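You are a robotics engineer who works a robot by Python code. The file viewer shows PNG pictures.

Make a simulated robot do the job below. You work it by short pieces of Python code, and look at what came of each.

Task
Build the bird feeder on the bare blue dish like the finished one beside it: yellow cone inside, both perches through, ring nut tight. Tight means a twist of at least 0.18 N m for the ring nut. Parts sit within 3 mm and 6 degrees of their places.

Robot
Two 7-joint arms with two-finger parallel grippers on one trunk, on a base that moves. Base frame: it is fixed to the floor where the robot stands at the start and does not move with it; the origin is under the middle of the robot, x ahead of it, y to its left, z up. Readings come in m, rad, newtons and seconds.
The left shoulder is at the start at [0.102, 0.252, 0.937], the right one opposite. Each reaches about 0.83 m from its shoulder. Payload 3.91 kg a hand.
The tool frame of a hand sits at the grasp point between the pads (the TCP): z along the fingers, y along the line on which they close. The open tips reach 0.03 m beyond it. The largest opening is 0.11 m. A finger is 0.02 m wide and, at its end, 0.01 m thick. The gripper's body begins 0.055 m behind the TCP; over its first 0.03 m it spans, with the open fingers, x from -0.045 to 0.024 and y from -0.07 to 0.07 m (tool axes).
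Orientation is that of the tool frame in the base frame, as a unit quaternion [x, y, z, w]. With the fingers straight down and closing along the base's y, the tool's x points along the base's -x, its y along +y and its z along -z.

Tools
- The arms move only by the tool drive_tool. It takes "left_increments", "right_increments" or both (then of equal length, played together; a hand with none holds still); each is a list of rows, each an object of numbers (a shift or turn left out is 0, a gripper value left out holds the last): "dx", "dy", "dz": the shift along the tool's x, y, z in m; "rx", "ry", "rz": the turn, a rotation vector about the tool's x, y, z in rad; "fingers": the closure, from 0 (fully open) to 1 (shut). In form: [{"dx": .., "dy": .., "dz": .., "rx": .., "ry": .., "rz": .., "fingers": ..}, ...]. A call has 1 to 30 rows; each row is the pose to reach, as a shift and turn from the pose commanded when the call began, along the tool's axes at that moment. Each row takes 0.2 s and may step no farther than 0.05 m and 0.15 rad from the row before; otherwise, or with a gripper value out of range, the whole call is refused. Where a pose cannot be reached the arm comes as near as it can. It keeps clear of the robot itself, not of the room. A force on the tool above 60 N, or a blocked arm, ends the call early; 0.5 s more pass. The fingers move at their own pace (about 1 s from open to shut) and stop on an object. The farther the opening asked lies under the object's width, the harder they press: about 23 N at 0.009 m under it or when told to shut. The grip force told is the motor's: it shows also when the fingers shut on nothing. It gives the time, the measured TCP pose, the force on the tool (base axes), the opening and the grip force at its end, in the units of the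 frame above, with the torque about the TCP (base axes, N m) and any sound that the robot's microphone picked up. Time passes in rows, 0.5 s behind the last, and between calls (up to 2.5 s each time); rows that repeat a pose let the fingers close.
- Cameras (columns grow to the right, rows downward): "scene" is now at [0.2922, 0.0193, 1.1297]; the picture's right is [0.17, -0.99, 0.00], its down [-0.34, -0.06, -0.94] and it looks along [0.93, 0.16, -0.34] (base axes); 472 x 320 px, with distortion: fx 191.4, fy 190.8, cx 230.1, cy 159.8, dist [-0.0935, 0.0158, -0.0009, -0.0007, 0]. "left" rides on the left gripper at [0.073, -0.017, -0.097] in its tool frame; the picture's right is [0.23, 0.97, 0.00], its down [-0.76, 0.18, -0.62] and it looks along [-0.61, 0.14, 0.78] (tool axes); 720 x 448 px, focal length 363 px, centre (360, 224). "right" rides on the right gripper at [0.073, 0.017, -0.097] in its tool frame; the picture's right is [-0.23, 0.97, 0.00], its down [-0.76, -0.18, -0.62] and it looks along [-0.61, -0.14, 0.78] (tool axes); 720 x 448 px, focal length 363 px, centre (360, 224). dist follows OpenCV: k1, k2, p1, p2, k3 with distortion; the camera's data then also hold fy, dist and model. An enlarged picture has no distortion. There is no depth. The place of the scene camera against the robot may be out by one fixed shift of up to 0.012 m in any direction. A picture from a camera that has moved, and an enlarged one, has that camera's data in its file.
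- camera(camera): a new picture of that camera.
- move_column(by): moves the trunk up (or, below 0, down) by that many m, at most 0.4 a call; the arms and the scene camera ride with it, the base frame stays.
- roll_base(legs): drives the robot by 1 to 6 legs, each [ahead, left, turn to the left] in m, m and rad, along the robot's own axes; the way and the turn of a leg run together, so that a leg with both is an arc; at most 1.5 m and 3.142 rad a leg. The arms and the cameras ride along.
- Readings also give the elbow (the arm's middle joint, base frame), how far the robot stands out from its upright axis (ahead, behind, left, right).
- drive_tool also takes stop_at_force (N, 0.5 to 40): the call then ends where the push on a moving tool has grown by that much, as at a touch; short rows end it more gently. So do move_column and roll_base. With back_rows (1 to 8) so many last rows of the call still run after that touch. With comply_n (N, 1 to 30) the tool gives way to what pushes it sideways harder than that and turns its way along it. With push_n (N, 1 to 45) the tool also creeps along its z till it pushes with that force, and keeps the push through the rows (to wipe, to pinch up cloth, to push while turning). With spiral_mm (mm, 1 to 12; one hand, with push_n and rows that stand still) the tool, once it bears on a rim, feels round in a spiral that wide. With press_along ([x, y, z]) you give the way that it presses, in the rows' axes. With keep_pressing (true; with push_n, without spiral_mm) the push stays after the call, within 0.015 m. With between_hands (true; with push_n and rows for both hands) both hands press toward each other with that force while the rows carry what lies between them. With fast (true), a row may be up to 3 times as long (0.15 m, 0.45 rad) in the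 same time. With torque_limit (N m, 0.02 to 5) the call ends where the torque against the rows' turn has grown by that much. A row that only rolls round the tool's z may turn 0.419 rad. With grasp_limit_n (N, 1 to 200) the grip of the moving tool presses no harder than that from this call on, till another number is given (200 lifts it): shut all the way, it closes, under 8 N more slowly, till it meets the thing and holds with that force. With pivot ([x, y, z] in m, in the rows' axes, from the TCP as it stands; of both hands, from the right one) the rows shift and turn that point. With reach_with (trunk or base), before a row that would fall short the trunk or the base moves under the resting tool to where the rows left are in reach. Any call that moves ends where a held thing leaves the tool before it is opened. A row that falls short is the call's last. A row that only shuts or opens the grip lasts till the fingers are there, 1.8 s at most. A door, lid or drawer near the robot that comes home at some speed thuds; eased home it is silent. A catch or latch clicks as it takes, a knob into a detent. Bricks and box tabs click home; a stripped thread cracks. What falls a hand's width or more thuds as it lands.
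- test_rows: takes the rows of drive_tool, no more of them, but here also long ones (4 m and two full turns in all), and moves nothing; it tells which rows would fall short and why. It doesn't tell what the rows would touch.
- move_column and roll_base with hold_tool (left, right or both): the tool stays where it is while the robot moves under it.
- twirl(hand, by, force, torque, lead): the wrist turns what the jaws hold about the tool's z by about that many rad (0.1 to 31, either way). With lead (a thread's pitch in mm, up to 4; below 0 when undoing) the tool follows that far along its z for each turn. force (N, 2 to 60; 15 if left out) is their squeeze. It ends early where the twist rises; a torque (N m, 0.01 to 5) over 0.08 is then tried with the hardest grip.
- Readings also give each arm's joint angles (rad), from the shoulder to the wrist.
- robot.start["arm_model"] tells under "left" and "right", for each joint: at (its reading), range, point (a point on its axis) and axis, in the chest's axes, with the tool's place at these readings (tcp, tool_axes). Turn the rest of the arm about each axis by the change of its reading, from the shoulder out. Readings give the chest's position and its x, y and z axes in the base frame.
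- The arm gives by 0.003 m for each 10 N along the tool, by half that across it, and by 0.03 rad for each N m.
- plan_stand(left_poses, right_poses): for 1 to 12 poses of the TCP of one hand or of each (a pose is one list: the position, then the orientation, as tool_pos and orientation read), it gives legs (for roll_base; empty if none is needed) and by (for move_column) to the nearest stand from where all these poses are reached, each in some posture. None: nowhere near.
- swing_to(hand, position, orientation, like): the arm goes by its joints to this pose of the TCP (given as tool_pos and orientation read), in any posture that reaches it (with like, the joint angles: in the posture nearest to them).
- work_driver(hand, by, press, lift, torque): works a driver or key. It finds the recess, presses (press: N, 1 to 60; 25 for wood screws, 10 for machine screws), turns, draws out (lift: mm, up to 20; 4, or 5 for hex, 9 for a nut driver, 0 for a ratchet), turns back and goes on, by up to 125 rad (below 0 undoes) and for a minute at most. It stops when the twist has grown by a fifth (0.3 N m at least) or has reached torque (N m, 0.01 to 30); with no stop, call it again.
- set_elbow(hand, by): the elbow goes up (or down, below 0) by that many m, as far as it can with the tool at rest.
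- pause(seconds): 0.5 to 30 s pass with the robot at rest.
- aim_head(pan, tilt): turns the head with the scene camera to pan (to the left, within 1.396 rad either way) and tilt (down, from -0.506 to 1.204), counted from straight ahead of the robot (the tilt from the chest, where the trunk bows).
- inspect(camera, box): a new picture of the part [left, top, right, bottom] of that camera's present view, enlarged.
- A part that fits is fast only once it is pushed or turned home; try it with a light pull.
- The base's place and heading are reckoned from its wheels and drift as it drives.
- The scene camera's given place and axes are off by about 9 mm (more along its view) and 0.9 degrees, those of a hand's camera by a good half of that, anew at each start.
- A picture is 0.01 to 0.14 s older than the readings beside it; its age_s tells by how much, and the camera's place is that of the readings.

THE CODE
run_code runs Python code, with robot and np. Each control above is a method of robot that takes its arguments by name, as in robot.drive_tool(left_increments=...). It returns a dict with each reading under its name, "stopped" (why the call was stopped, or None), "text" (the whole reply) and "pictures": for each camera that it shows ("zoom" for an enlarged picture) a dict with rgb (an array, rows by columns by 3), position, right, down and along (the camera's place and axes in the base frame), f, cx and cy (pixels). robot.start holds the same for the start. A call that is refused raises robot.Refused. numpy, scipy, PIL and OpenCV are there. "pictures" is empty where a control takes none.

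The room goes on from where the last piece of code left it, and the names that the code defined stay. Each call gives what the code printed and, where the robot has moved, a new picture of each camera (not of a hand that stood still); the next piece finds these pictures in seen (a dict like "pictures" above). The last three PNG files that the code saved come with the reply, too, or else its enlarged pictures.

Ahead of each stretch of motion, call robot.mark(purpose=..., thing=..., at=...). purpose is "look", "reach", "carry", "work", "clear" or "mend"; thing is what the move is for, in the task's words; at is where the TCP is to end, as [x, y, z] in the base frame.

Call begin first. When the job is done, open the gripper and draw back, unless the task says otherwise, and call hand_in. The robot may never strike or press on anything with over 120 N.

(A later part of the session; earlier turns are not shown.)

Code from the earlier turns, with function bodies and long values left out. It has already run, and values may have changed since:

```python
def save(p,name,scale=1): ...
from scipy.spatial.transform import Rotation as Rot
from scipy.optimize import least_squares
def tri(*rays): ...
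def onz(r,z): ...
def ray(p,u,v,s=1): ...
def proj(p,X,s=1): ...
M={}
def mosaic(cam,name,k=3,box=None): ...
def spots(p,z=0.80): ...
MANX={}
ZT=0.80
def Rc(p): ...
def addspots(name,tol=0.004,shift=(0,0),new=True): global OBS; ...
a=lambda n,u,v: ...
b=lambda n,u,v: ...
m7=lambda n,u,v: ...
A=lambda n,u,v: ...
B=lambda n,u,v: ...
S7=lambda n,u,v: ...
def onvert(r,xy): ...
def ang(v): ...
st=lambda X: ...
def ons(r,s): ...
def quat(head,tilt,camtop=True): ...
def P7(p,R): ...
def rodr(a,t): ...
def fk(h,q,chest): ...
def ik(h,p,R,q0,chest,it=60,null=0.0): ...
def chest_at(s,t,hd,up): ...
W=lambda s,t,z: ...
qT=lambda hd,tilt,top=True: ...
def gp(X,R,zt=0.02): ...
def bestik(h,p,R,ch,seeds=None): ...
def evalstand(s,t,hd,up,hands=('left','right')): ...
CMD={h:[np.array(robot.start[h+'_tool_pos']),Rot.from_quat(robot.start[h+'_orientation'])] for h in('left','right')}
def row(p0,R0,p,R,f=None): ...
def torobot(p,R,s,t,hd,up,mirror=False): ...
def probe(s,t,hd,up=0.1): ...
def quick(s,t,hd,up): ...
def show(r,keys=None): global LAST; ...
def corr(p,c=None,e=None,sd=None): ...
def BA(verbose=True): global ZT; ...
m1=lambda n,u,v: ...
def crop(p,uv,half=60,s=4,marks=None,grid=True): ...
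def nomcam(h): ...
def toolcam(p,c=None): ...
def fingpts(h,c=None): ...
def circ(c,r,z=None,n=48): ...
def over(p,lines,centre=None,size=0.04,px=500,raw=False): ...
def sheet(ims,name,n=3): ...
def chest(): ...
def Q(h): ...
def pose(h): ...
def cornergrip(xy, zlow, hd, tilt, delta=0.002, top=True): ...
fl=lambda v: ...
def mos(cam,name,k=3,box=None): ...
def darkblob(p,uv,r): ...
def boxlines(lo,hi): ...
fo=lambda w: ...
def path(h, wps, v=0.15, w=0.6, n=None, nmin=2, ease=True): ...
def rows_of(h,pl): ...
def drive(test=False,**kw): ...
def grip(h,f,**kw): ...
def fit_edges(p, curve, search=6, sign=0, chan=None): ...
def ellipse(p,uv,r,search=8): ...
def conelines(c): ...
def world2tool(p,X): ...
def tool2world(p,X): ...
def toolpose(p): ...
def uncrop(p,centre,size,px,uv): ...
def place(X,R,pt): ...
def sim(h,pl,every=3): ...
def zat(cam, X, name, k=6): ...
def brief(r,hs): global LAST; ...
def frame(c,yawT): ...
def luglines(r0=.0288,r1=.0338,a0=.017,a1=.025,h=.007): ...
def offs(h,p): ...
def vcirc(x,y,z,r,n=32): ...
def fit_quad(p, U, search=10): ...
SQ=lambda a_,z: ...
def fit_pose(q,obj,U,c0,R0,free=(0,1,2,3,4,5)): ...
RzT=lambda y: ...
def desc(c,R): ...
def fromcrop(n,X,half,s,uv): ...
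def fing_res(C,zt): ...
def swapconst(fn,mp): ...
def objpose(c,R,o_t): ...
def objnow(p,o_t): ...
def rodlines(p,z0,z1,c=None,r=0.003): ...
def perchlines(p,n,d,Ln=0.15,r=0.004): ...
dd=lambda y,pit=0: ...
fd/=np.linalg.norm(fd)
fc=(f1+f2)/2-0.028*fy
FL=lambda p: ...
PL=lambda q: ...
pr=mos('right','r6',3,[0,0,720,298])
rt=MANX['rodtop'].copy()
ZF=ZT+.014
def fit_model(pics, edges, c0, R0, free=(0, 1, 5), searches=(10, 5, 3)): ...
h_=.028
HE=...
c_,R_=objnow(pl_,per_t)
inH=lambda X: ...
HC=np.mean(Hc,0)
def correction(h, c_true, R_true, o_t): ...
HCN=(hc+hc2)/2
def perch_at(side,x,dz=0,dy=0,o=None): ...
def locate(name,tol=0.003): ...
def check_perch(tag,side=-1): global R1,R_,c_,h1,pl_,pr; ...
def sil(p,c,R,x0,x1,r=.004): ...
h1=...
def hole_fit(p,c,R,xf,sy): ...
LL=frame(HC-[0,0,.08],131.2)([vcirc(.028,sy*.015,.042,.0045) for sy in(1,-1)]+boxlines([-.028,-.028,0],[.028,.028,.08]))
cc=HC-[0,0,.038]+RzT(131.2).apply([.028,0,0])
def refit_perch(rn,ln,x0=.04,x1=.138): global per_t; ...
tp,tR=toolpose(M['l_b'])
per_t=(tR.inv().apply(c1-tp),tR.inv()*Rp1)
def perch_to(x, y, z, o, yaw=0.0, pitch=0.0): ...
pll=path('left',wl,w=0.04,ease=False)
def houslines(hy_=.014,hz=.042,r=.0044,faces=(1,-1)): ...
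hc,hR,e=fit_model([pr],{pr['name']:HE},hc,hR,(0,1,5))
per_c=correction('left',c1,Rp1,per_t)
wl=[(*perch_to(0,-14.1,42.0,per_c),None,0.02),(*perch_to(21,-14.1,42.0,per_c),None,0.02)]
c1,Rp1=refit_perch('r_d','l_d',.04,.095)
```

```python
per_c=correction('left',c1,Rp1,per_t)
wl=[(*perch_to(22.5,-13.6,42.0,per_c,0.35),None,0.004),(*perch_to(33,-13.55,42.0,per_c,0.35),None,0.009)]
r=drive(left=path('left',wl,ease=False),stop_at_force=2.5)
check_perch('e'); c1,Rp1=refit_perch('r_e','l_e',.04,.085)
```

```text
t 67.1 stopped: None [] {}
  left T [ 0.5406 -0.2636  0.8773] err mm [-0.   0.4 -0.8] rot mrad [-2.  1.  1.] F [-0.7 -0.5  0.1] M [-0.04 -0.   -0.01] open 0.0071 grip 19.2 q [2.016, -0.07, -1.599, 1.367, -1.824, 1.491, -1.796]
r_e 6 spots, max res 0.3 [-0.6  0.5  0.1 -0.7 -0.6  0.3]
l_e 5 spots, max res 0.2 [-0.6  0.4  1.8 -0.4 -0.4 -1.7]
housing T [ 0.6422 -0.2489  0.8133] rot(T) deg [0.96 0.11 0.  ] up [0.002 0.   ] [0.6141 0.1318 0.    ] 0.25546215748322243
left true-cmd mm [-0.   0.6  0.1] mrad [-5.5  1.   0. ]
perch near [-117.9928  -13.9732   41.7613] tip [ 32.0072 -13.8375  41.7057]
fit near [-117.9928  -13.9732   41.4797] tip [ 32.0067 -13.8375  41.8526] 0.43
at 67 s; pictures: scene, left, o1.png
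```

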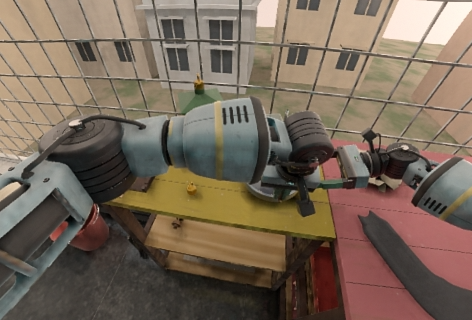

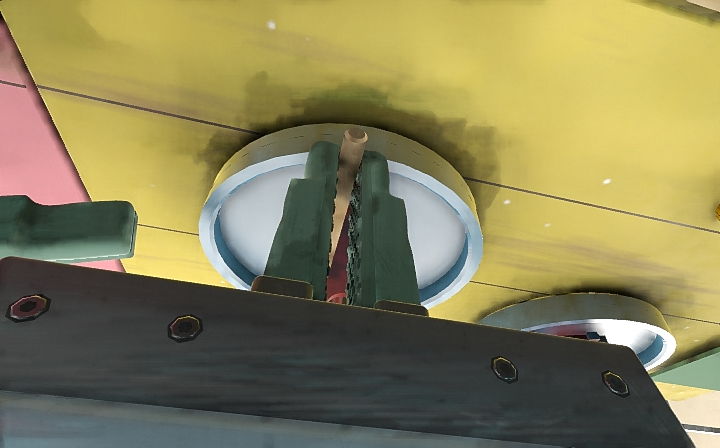

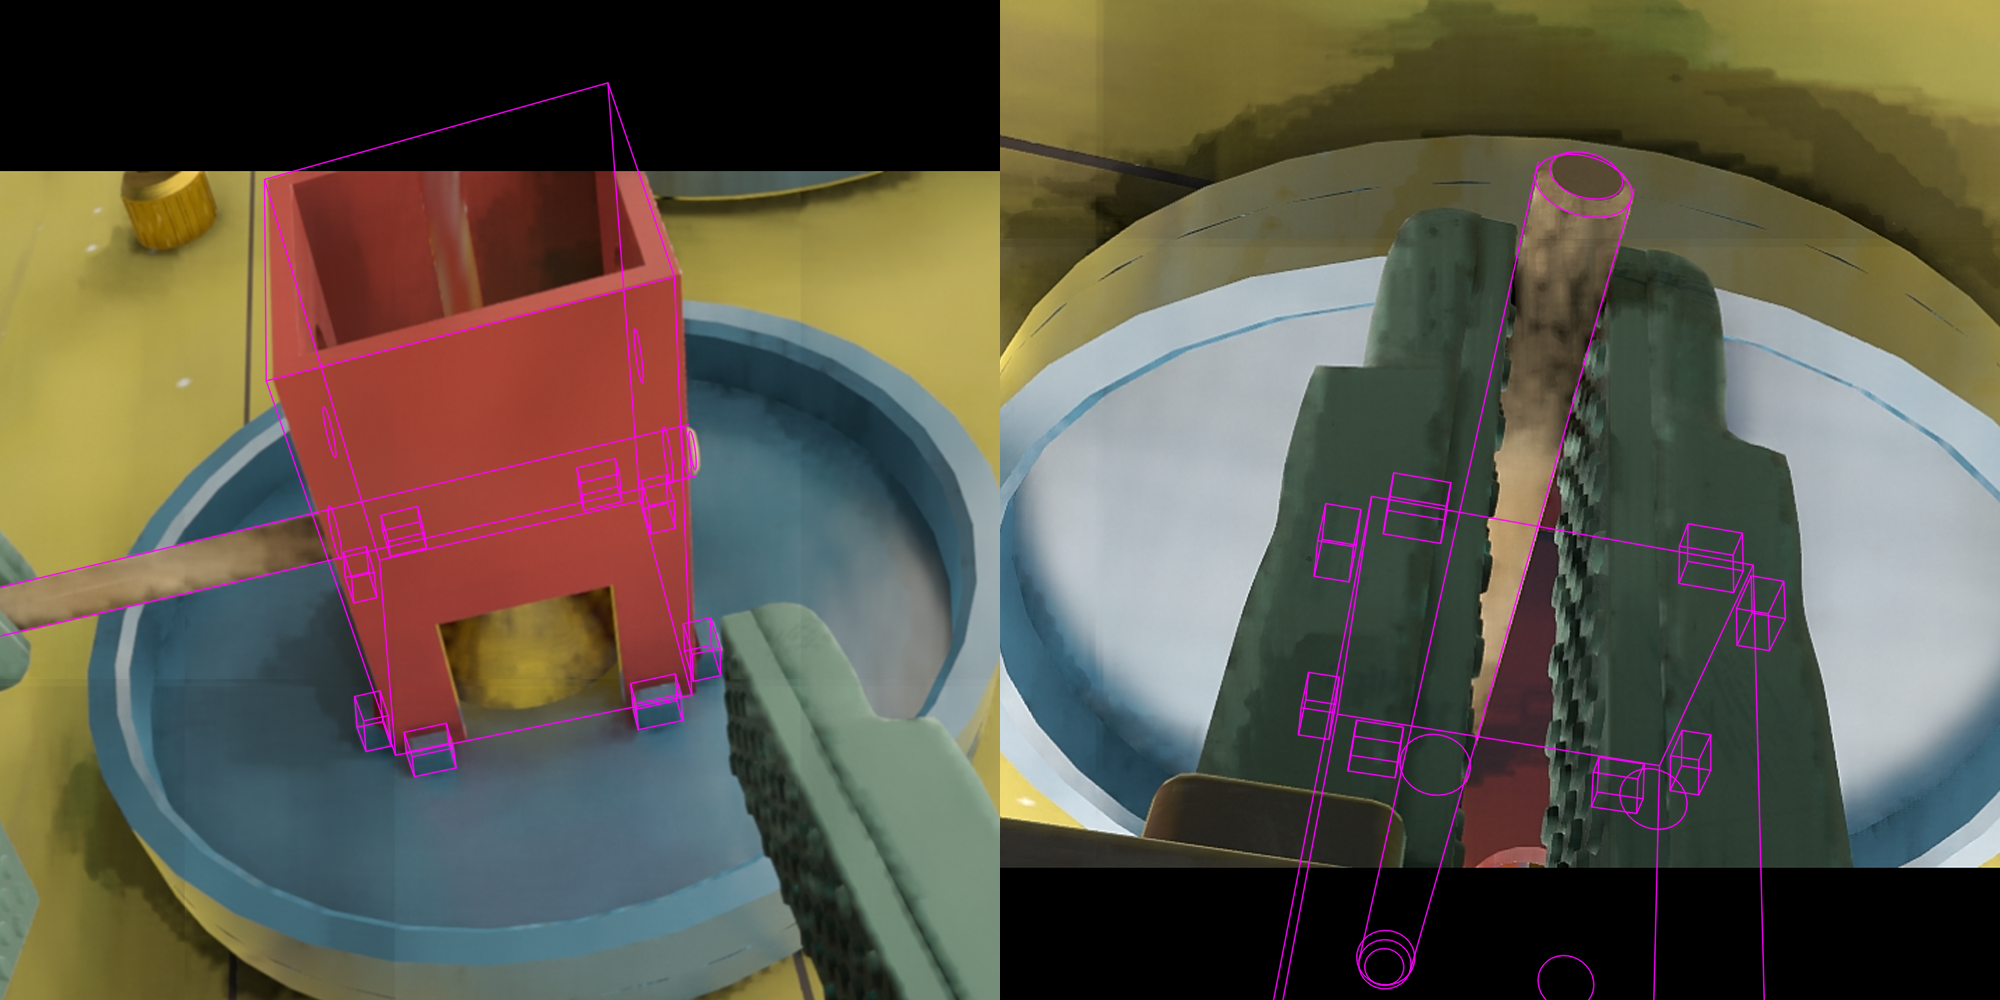

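```python
per_c=correction('left',c_,R_,per_t)
pll=path('left',[(*perch_to(74.7,-13.6,41.8,per_c,0.3),None,0.022)],ease=False)
if 'every row' in drive(test=True,left=pll):
    r=drive(left=pll,stop_at_force=3)
check_perch('f')
```

```text
10 rows: every row is in reach
t 69.4 stopped: None [] {}
  left T [ 0.5836 -0.2625  0.8788] err mm [0.2 1.5 0.7] rot mrad [-5.  4.  6.] F [0.4 0.8 0.2] M [0.01 0.02 0.  ] open 0.0071 grip 19.4 q [2.016, -0.133, -1.592, 1.145, -1.808, 1.461, -1.946]
r_f 3 spots, max res 0.1 [-0.5  0.6  0.2 -0.6 -0.7  0.1]
l_f 5 spots, max res 0.2 [-0.6 -0.1 -0.1 -0.4 -0.7 -0.5]
housing T [ 0.6422 -0.2488  0.8133] rot(T) deg [0.94 0.09 0.  ] up [0.0015 0.    ] [0.6707 0.2986 0.    ] 0.23398820569332013
left true-cmd mm [0.6 0.6 0. ] mrad [-5.7  2.2  4.4]
perch near [-74.6672 -14.4517  41.7117] tip [ 75.3258 -13.0061  41.5255]
at 69 s; pictures: scene, left, o1.png
```

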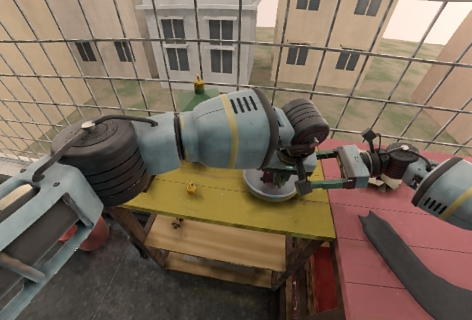

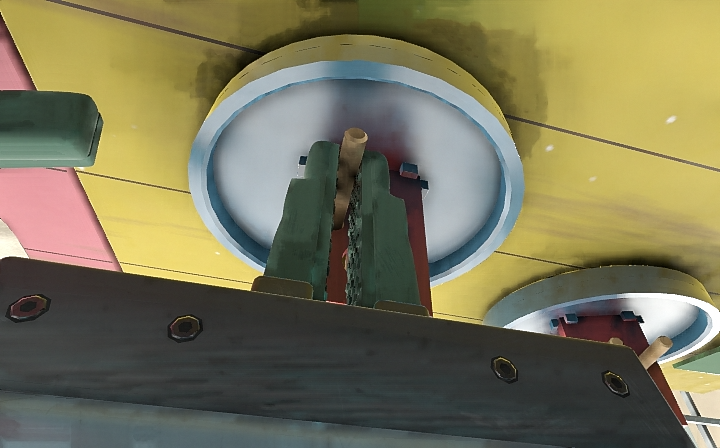

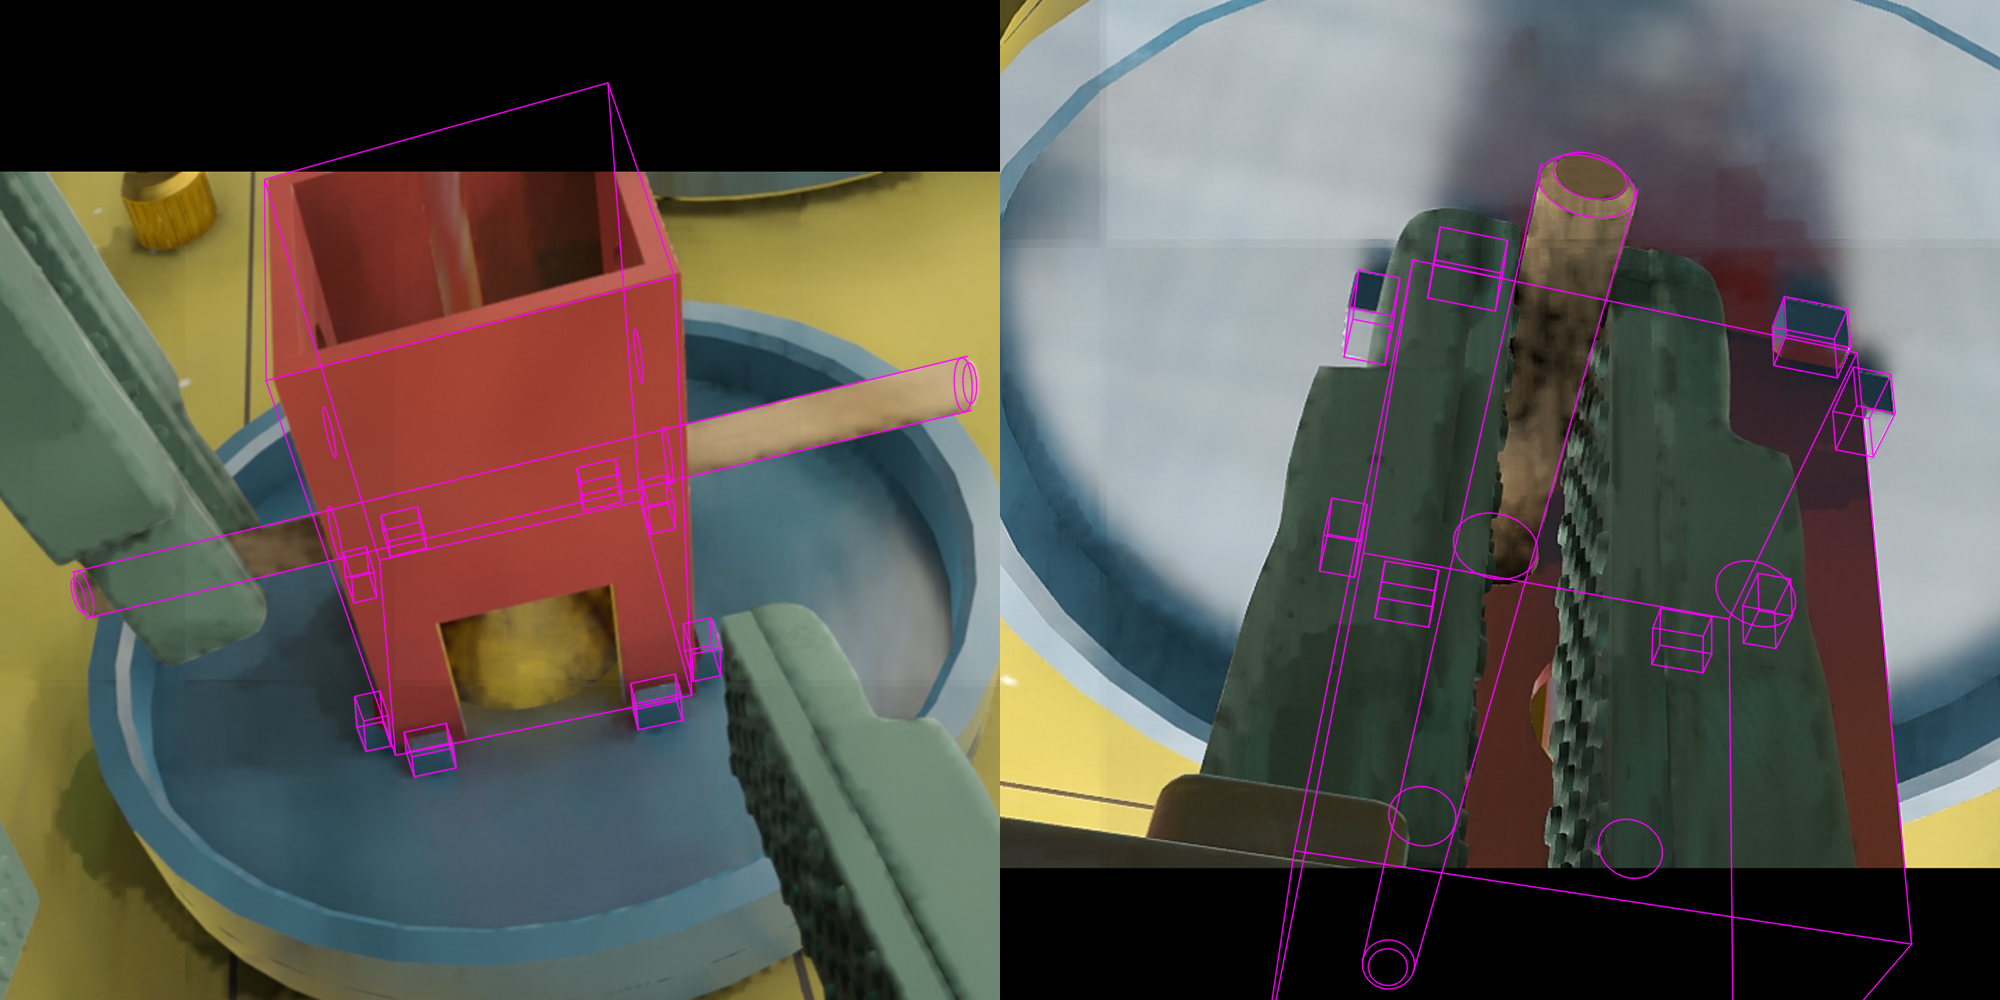

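```python
yawL=ang(st(onz(ray(corr(M['l1']),1204.5,468),MANX['pLn'][2])-MANX['pLn'])); print(yawL)
cL,RL,e=fit_model([M['l10'],M['l1']],{n:sil(M[n],MANX['pLn'],RzT(-1),.005,.145) for n in('l10','l1')},MANX['pLn'],RzT(-1),(1,5),(5,3)); print(desc(cL,RL),e)
yawL=ang(st(RL.apply([1,0,0])))
pp,Rp=cornergrip(cL+0.012*dd(yawL),ZT+0.0009,yawL,12,0.0,False)
p0,R0=CMD['left']
wl=[(p0+W(-.014,0,.024),R0,None,0.06),(W(.535,-.19,.915),R0),(W(.505,.05,.90),Rp),(pp+[0,0,.028],Rp,None,0.12),(pp,Rp,None,0.045)]
pll=path('left',wl,v=0.17)
if 'every row' in drive(test=True,left=pll):
    robot.mark(purpose='clear',thing='first perch',at=fl(wl[0][0]))
    grip('left',fo(.019))
    robot.mark(purpose='reach',thing='second perch',at=fl(pp))
    r=drive(left=pll)
    if not r['stopped'] and np.linalg.norm(r['left_wrist_force'])<4: grip('left',1.0,grasp_limit_n=18)
p=mos('left','l15',3,[0,0,720,298]); save(p,'l15.png',0.7); locate('l15')
```

```text
-1.0015659216514212
T [0.4902 0.1644 0.8084] rot(T) deg [-1.12  0.    0.  ] up [0. 0.] 0.12517269736497827
23 rows: every row is in reach
t 70.0 stopped: None [] {'left_mean force': [0.05, -0.04, -0.12], 'right_mean force': [-0.31, -0.14, -0.14]}
  left T [ 0.5836 -0.2625  0.8788] err mm [0.2 1.5 0.7] rot mrad [-5.  4.  6.] F [ 0.8 -0.5 -0.1] M [-0.03 -0.02  0.  ] open 0.0192 grip 0.1 q [2.016, -0.133, -1.592, 1.145, -1.808, 1.461, -1.946]
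t 74.8 stopped: None [] {}
  left T [0.5042 0.1633 0.8307] err mm [-1.6 -0.8 -1. ] rot mrad [-6. -6.  7.] F [-1.2 -0.1  3.6] M [0.03 0.05 0.04] open 0.0189 grip 0.0 q [1.899, 1.08, -1.593, 1.892, -1.855, 1.255, -2.41]
t 75.8 stopped: None [] {'left_mean force': [-1.53, 1.4, 4.52], 'right_mean force': [0.29, -0.01, 0.37]}
  left T [0.5047 0.1631 0.8306] err mm [-1.1 -0.9 -1.1] rot mrad [ 0. -0. -0.] F [-1.4  0.1  4.8] M [0.02 0.01 0.03] open 0.007 grip 17.6 q [1.901, 1.077, -1.595, 1.89, -1.857, 1.26, -2.416]
no spots
at 76 s; pictures: scene, left, l15.png
```

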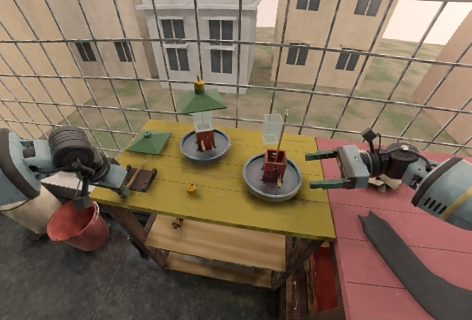

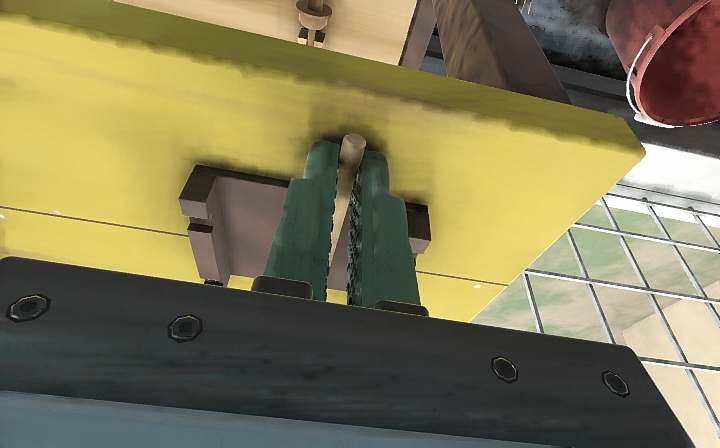

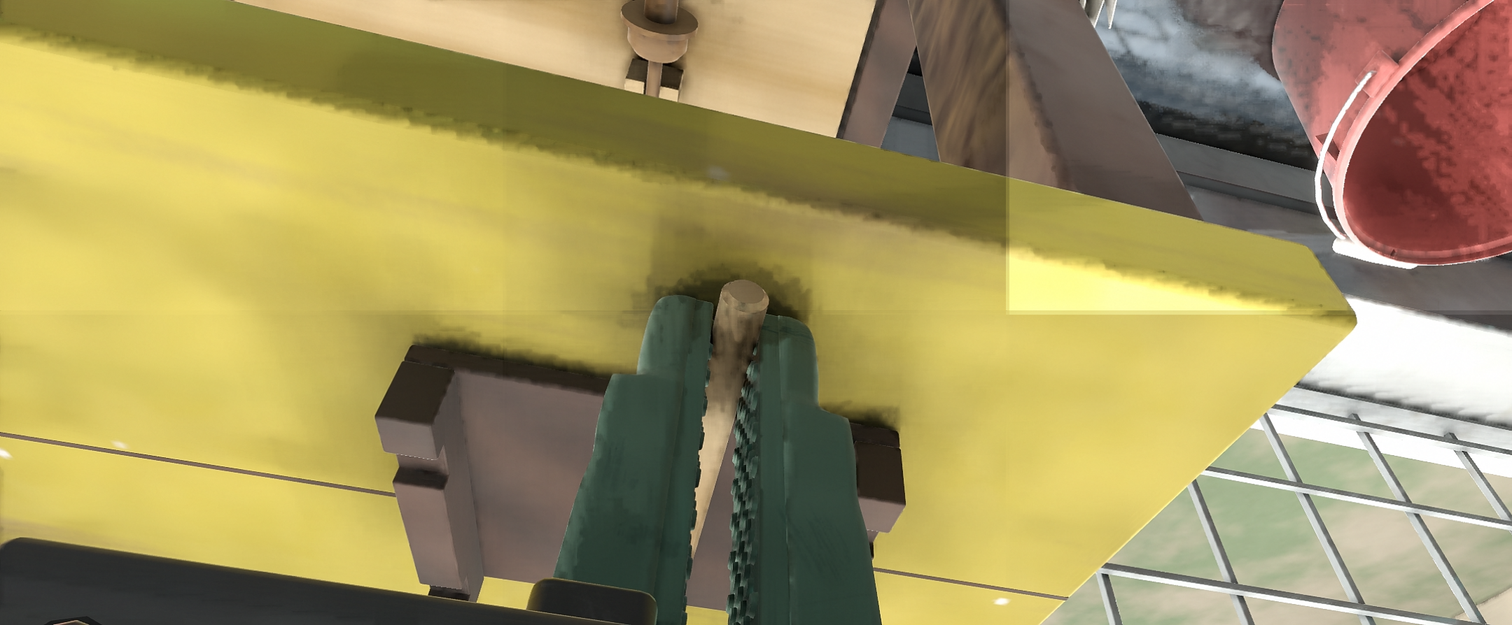

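```python
per1_t=per_t
Xn=onz(ray(corr(p),745/0.7,294/0.7),MANX['pLn'][2]); print(st(Xn),world2tool(p,Xn),per1_t[0]); offs('left',p)
tp,tR=toolpose(p); d_=tR.inv().apply(dd(yawL)); d_[1]=per1_t[1].apply([1,0,0])[1]; print(d_)
yv=np.array([0,1.,0])-d_*d_[1]; 
if (per1_t[1].apply([0,1,0]))[1]<0: yv=-yv
n_t=world2tool(p,W(*ons(ray(corr(p),745/0.7,294/0.7),st(cL)[0])))*0.5+0.5*world2tool(p,Xn)
per_t=(n_t,Rot.from_matrix(np.stack([d_,yv,np.cross(d_,yv)],1))); print(n_t)
s=zat('scene',HCN+[0,0,.04],'s11'); pr=mos('right','r_g',3,[120,0,720,298]); locate('r_g')
SE=[[[-h_,-h_,.08],[-h_,h_,.08]],[[h_,-h_,.08],[h_,-.008,.08]],[[h_,h_,.08],[h_,.004,.08]],[[-h_,-h_,.08],[h_,-h_,.08]],[[-.024,.024,.08],[.024,.024,.08]],[[-h_,-h_,.012],[-h_,-h_,.08]],[[-h_,h_,.012],[-h_,h_,.08]],[[h_,h_,.03],[h_,h_,.08]],vcirc(-h_,.014,.042,.0044)]
hc,hR,e=fit_model([pr,s],{'r_g':HE,'s11':SE},h1,RzT(0.95),(0,1,2,5),(3,2)); print(desc(hc,hR),st(hc-[rt[0],rt[1],ZF])*1000,e)
L=[hR.apply(l)+hc for l in houslines()]
c1_,R1_=hc+hR.apply([-.075,-.014,.0416]),hR
sheet([over(s,L+rodlines(s,.9,1.0)+perchlines(s,c1_,R1_.apply([1,0,0])),hc+[0,0,.04],0.07,900),over(pr,L+perchlines(pr,c1_,R1_.apply([1,0,0])),hc+[0,0,.04],0.09,900)],'o1.png',2)
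```

```text
[0.4913 0.1637 0.8084] [ 0.018  -0.0002  0.0202] [ 0.021  -0.0003  0.0195]
left true-cmd mm [-1.1 -0.4  0.3] mrad [ 1.3 -2.1  2.3]
[-0.9777  0.0006  0.21  ]
[ 0.0184 -0.0003  0.0194]
r_g 6 spots, max res 0.2 [-0.6  0.5  0.1 -0.7 -0.6  0.3]
T [ 0.6424 -0.2486  0.8134] rot(T) deg [0.75 0.   0.  ] up [0. 0.] [1.0225 0.5364 0.0257] 0.4860809469022569
at 76 s; pictures: o1.png
```

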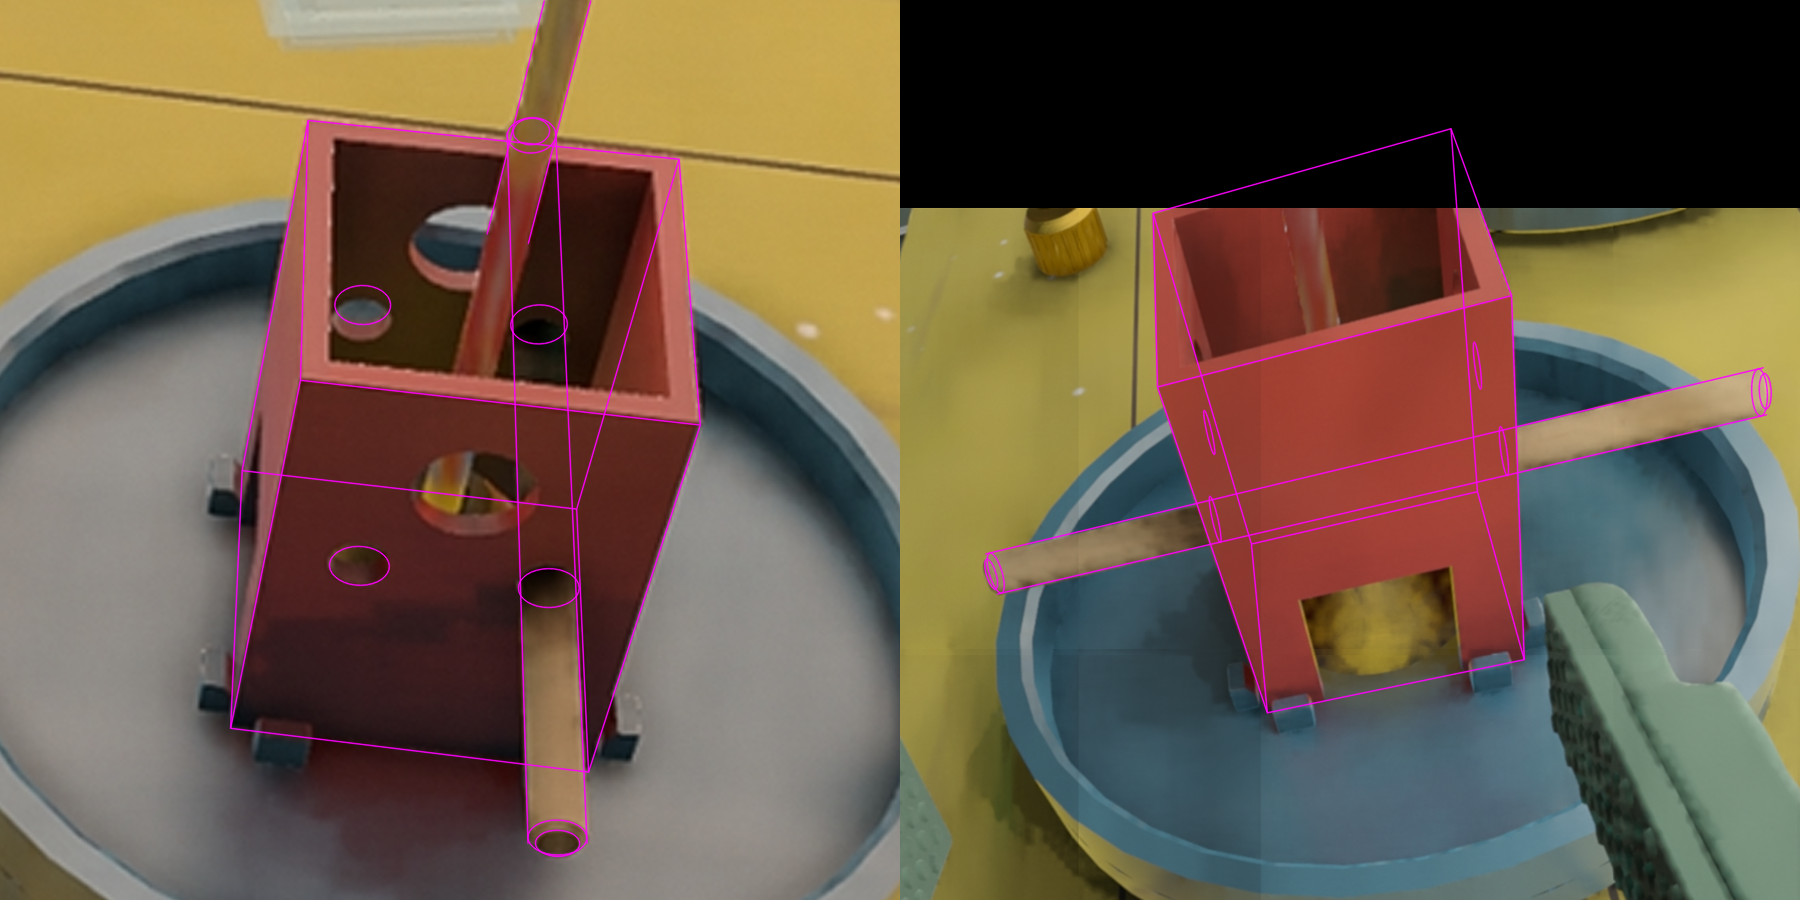

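```python
hR=RzT(0.88); hc=hc+W(0,-.0001,0)
p0,R0=CMD['left']; pe_,Re_=perch_to(-37,13.8,42.5,per_t)
wl=[(p0+W(0,0,.024),R0,None,0.05),(p0+W(-.005,-.015,.05),R0,None,0.08),(W(.47,.03,.90),R0),(W(.44,-.14,.90),Re_),(perch_to(-58,17,44,per_t)[0],Re_,None,0.1),(pe_,Re_,None,0.03)]
pll=path('left',wl,v=0.14)
if len(pll)<=30 and 'every row' in drive(test=True,left=pll):
    robot.mark(purpose='carry',thing='second perch',at=fl(perch_to(75,14,42,per_t)[0]))
    r=drive(left=pll)
    check_perch('h'); c1,Rp1=refit_perch('r_h','l_h',.04,.138)
print(len(pll))
```

```text
26 rows: every row is in reach
t 81.3 stopped: None [] {}
  left T [ 0.4699 -0.2377  0.8779] err mm [ 0.8 -0.5 -0.8] rot mrad [-5. -2.  2.] F [0.4 0.4 0.4] M [-0.    0.02  0.01] open 0.007 grip 17.4 q [1.988, 0.059, -1.588, 1.742, -1.885, 1.566, -1.55]
r_h 6 spots, max res 0.2 [-0.5  0.6  0.1 -0.7 -0.5  0.3]
l_h 13 spots, max res 0.5 [-0.3  0.2 -0.4 -1.3 -0.5 -1.3]
housing T [ 0.6422 -0.2487  0.8134] rot(T) deg [0.97 0.1  0.  ] up [0.0018 0.    ] [-0.1967  0.0066  0.    ] 0.2718364531556948
left true-cmd mm [ 0.2 -0.3 -0. ] mrad [-5.3 -0.7  2.8]
perch near [-186.775    13.311    42.4458] tip [-36.7756  13.7373  42.5393]
fit near [-186.775    13.311    41.9684] tip [-36.7762  13.7373  42.4088] 0.23
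26
at 81 s; pictures: scene, left, o1.png
```

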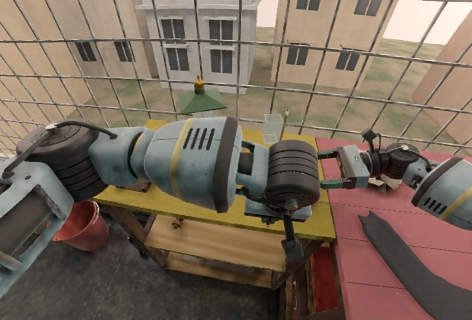

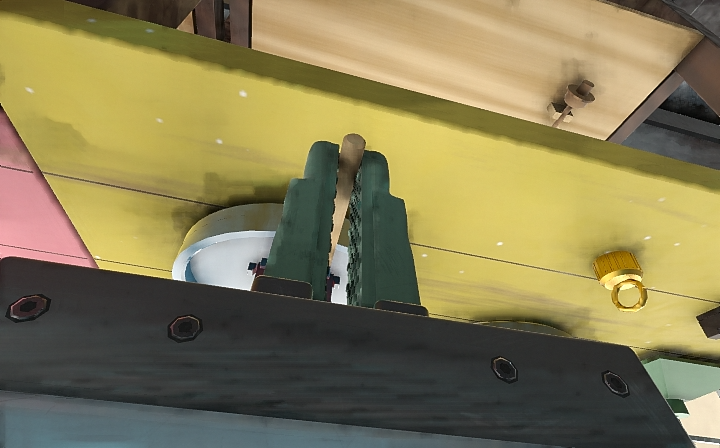

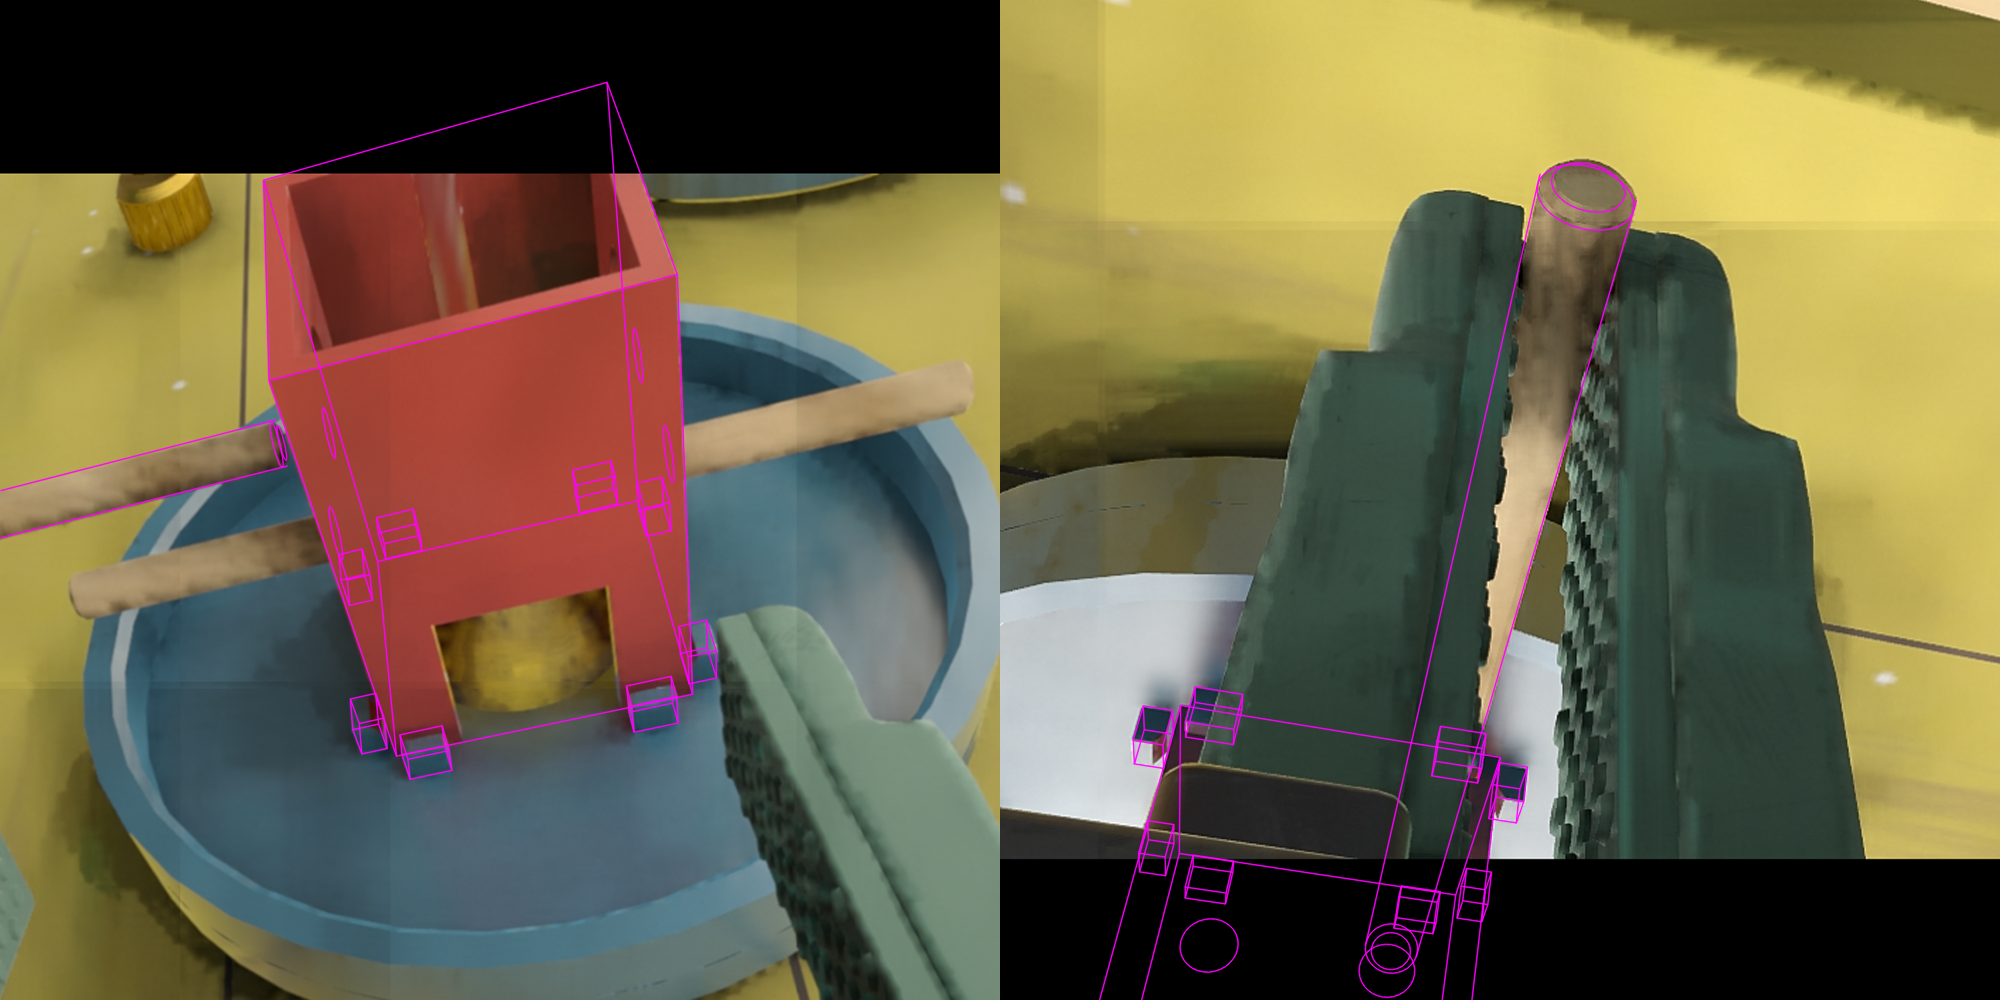

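```python
per_c=correction('left',c1,Rp1,per_t)
wl=[(*perch_to(-32,13.9,42.0,per_c),None,0.009),(*perch_to(-20,13.9,41.95,per_c),None,0.009),(*perch_to(20.5,13.75,41.7,per_c),None,0.02)]
robot.mark(purpose='work',thing='second perch',at=fl(perch_to(75,14,42,per_t)[0]))
r=drive(left=path('left',wl,ease=False),stop_at_force=2.5)
check_perch('i'); tipx=inH(c_+R_.apply([.15,0,0]))[0]; c1,Rp1=refit_perch('r_i','l_i',.04,.15-(tipx+40)/1000)
```

```text
t 85.8 stopped: None [] {}
  left T [ 0.5261 -0.2375  0.8779] err mm [-0.3 -1.4 -0.5] rot mrad [-1. -3.  6.] F [ 0.4 -0.1  0.2] M [ 0.01  0.04 -0.01] open 0.007 grip 17.6 q [1.998, 0.026, -1.581, 1.525, -1.868, 1.524, -1.73]
r_i 6 spots, max res 0.2 [-0.5  0.5  0.1 -0.7 -0.6  0.3]
l_i 5 spots, max res 0.5 [-0.6  0.6  0.7  0.2 -0.3 -1.5]
housing T [ 0.6422 -0.2486  0.8134] rot(T) deg [0.92 0.07 0.  ] up [0.0013 0.    ] [-0.1636  0.0315  0.    ] 0.26449102367173993
left true-cmd mm [-0.8 -0.3  0.4] mrad [-1.6 -3.1  5.6]
perch near [-130.4528   13.7986   42.6329] tip [19.5466 14.2201 42.6543]
fit near [-130.4528   13.7986   42.2952] tip [19.5466 14.2201 42.3664] 0.49
at 86 s; pictures: scene, left, o1.png
```

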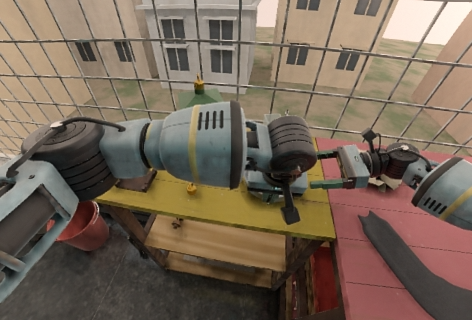

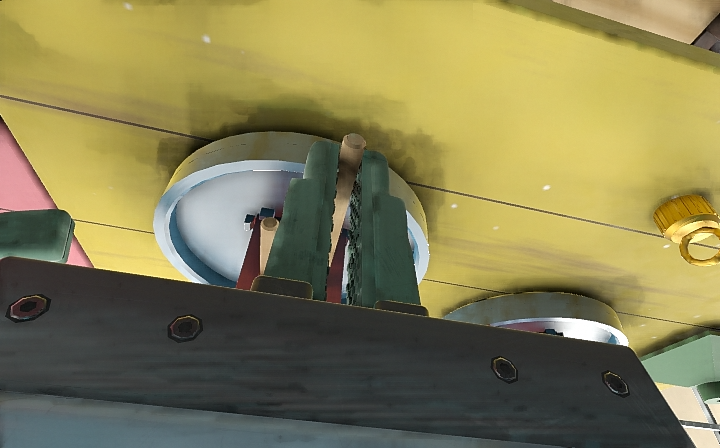

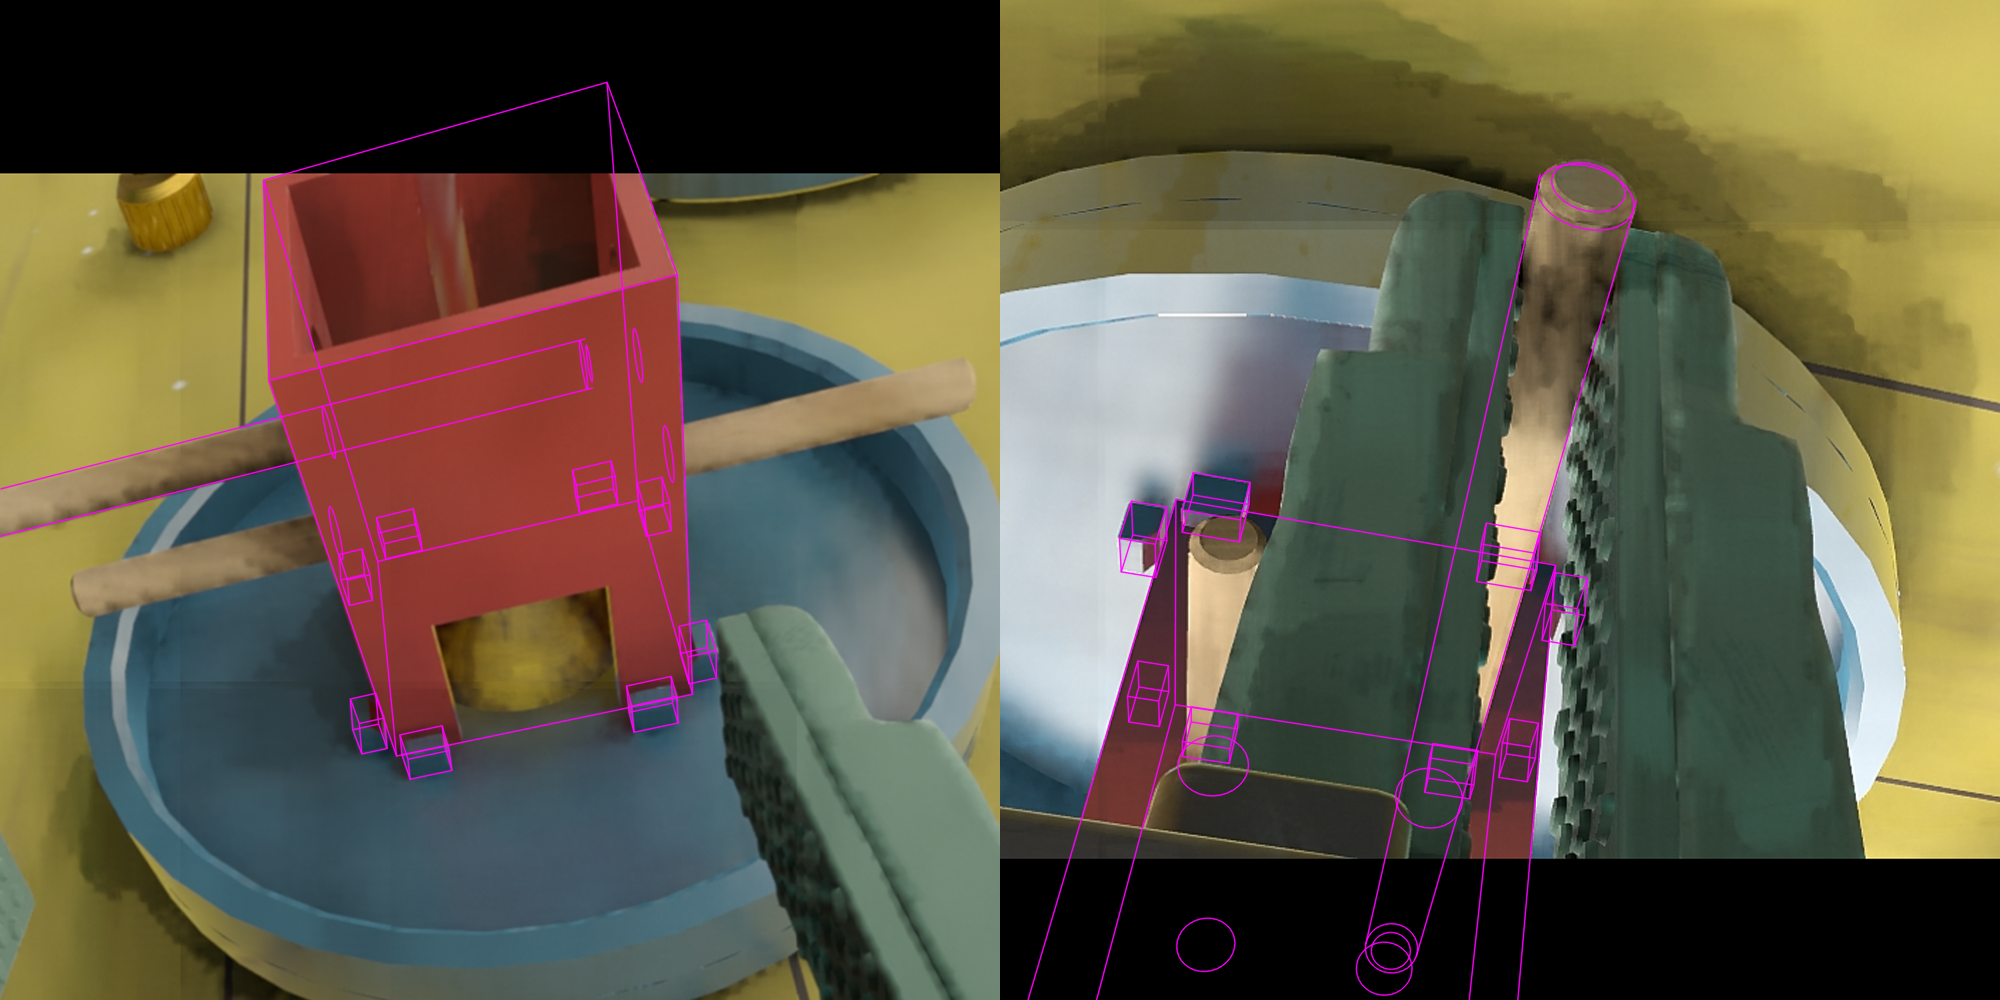

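```python
per_c=correction('left',c1,Rp1,per_t)
wl=[(*perch_to(22.5,14.0,42.05,per_c,0.05),None,0.007),(*perch_to(32,14.0,42.05,per_c,0.05),None,0.009),(*perch_to(74.2,13.9,41.9,per_c,0.05),None,0.022)]
pll=path('left',wl,ease=False)
if 'every row' in drive(test=True,left=pll): r=drive(left=pll,stop_at_force=2.5)
check_perch('j')
```

```text
17 rows: every row is in reach
t 88.5 stopped: stopped in row 11 (left hand): the force on the tool changed by as much as was asked; the commanded pose now lies on the row's line, as far along as the tool got ["stopped in row 11 (left hand): the force on the tool changed by as much as was asked; the commanded pose now lies on the row's line, as far along as the tool got"] {'stopped in row 11 (left hand)': "the force on the tool changed by as much as was asked; the commanded pose now lies on the row's line, as far along as the tool got"}
  left T [ 0.5461 -0.2355  0.8769] err mm [0. 0. 0.] rot mrad [0. 0. 0.] F [-0.1 -0.3 -0.3] M [ 0.02 -0.01 -0.02] open 0.007 grip 17.7 q [2.0, 0.01, -1.581, 1.445, -1.864, 1.504, -1.792]
r_j 6 spots, max res 0.3 [-0.5  0.5  0.1 -0.7 -0.5  0.3]
l_j 5 spots, max res 0.2 [ 0.2  0.3 -0.  -0.4  0.7 -1.9]
housing T [ 0.6419 -0.2474  0.8134] rot(T) deg [ 0.87 -0.05 -0.  ] up [-0.0009  0.    ] [-0.422   1.2543  0.    ] 0.45665371960818146
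left true-cmd mm [-0.9  0.3  1. ] mrad [-0.7  1.3  1.7]
perch near [-110.8287   14.7095   41.6819] tip [39.1709 15.0381 41.7539]
at 89 s; pictures: scene, left, o1.png
```

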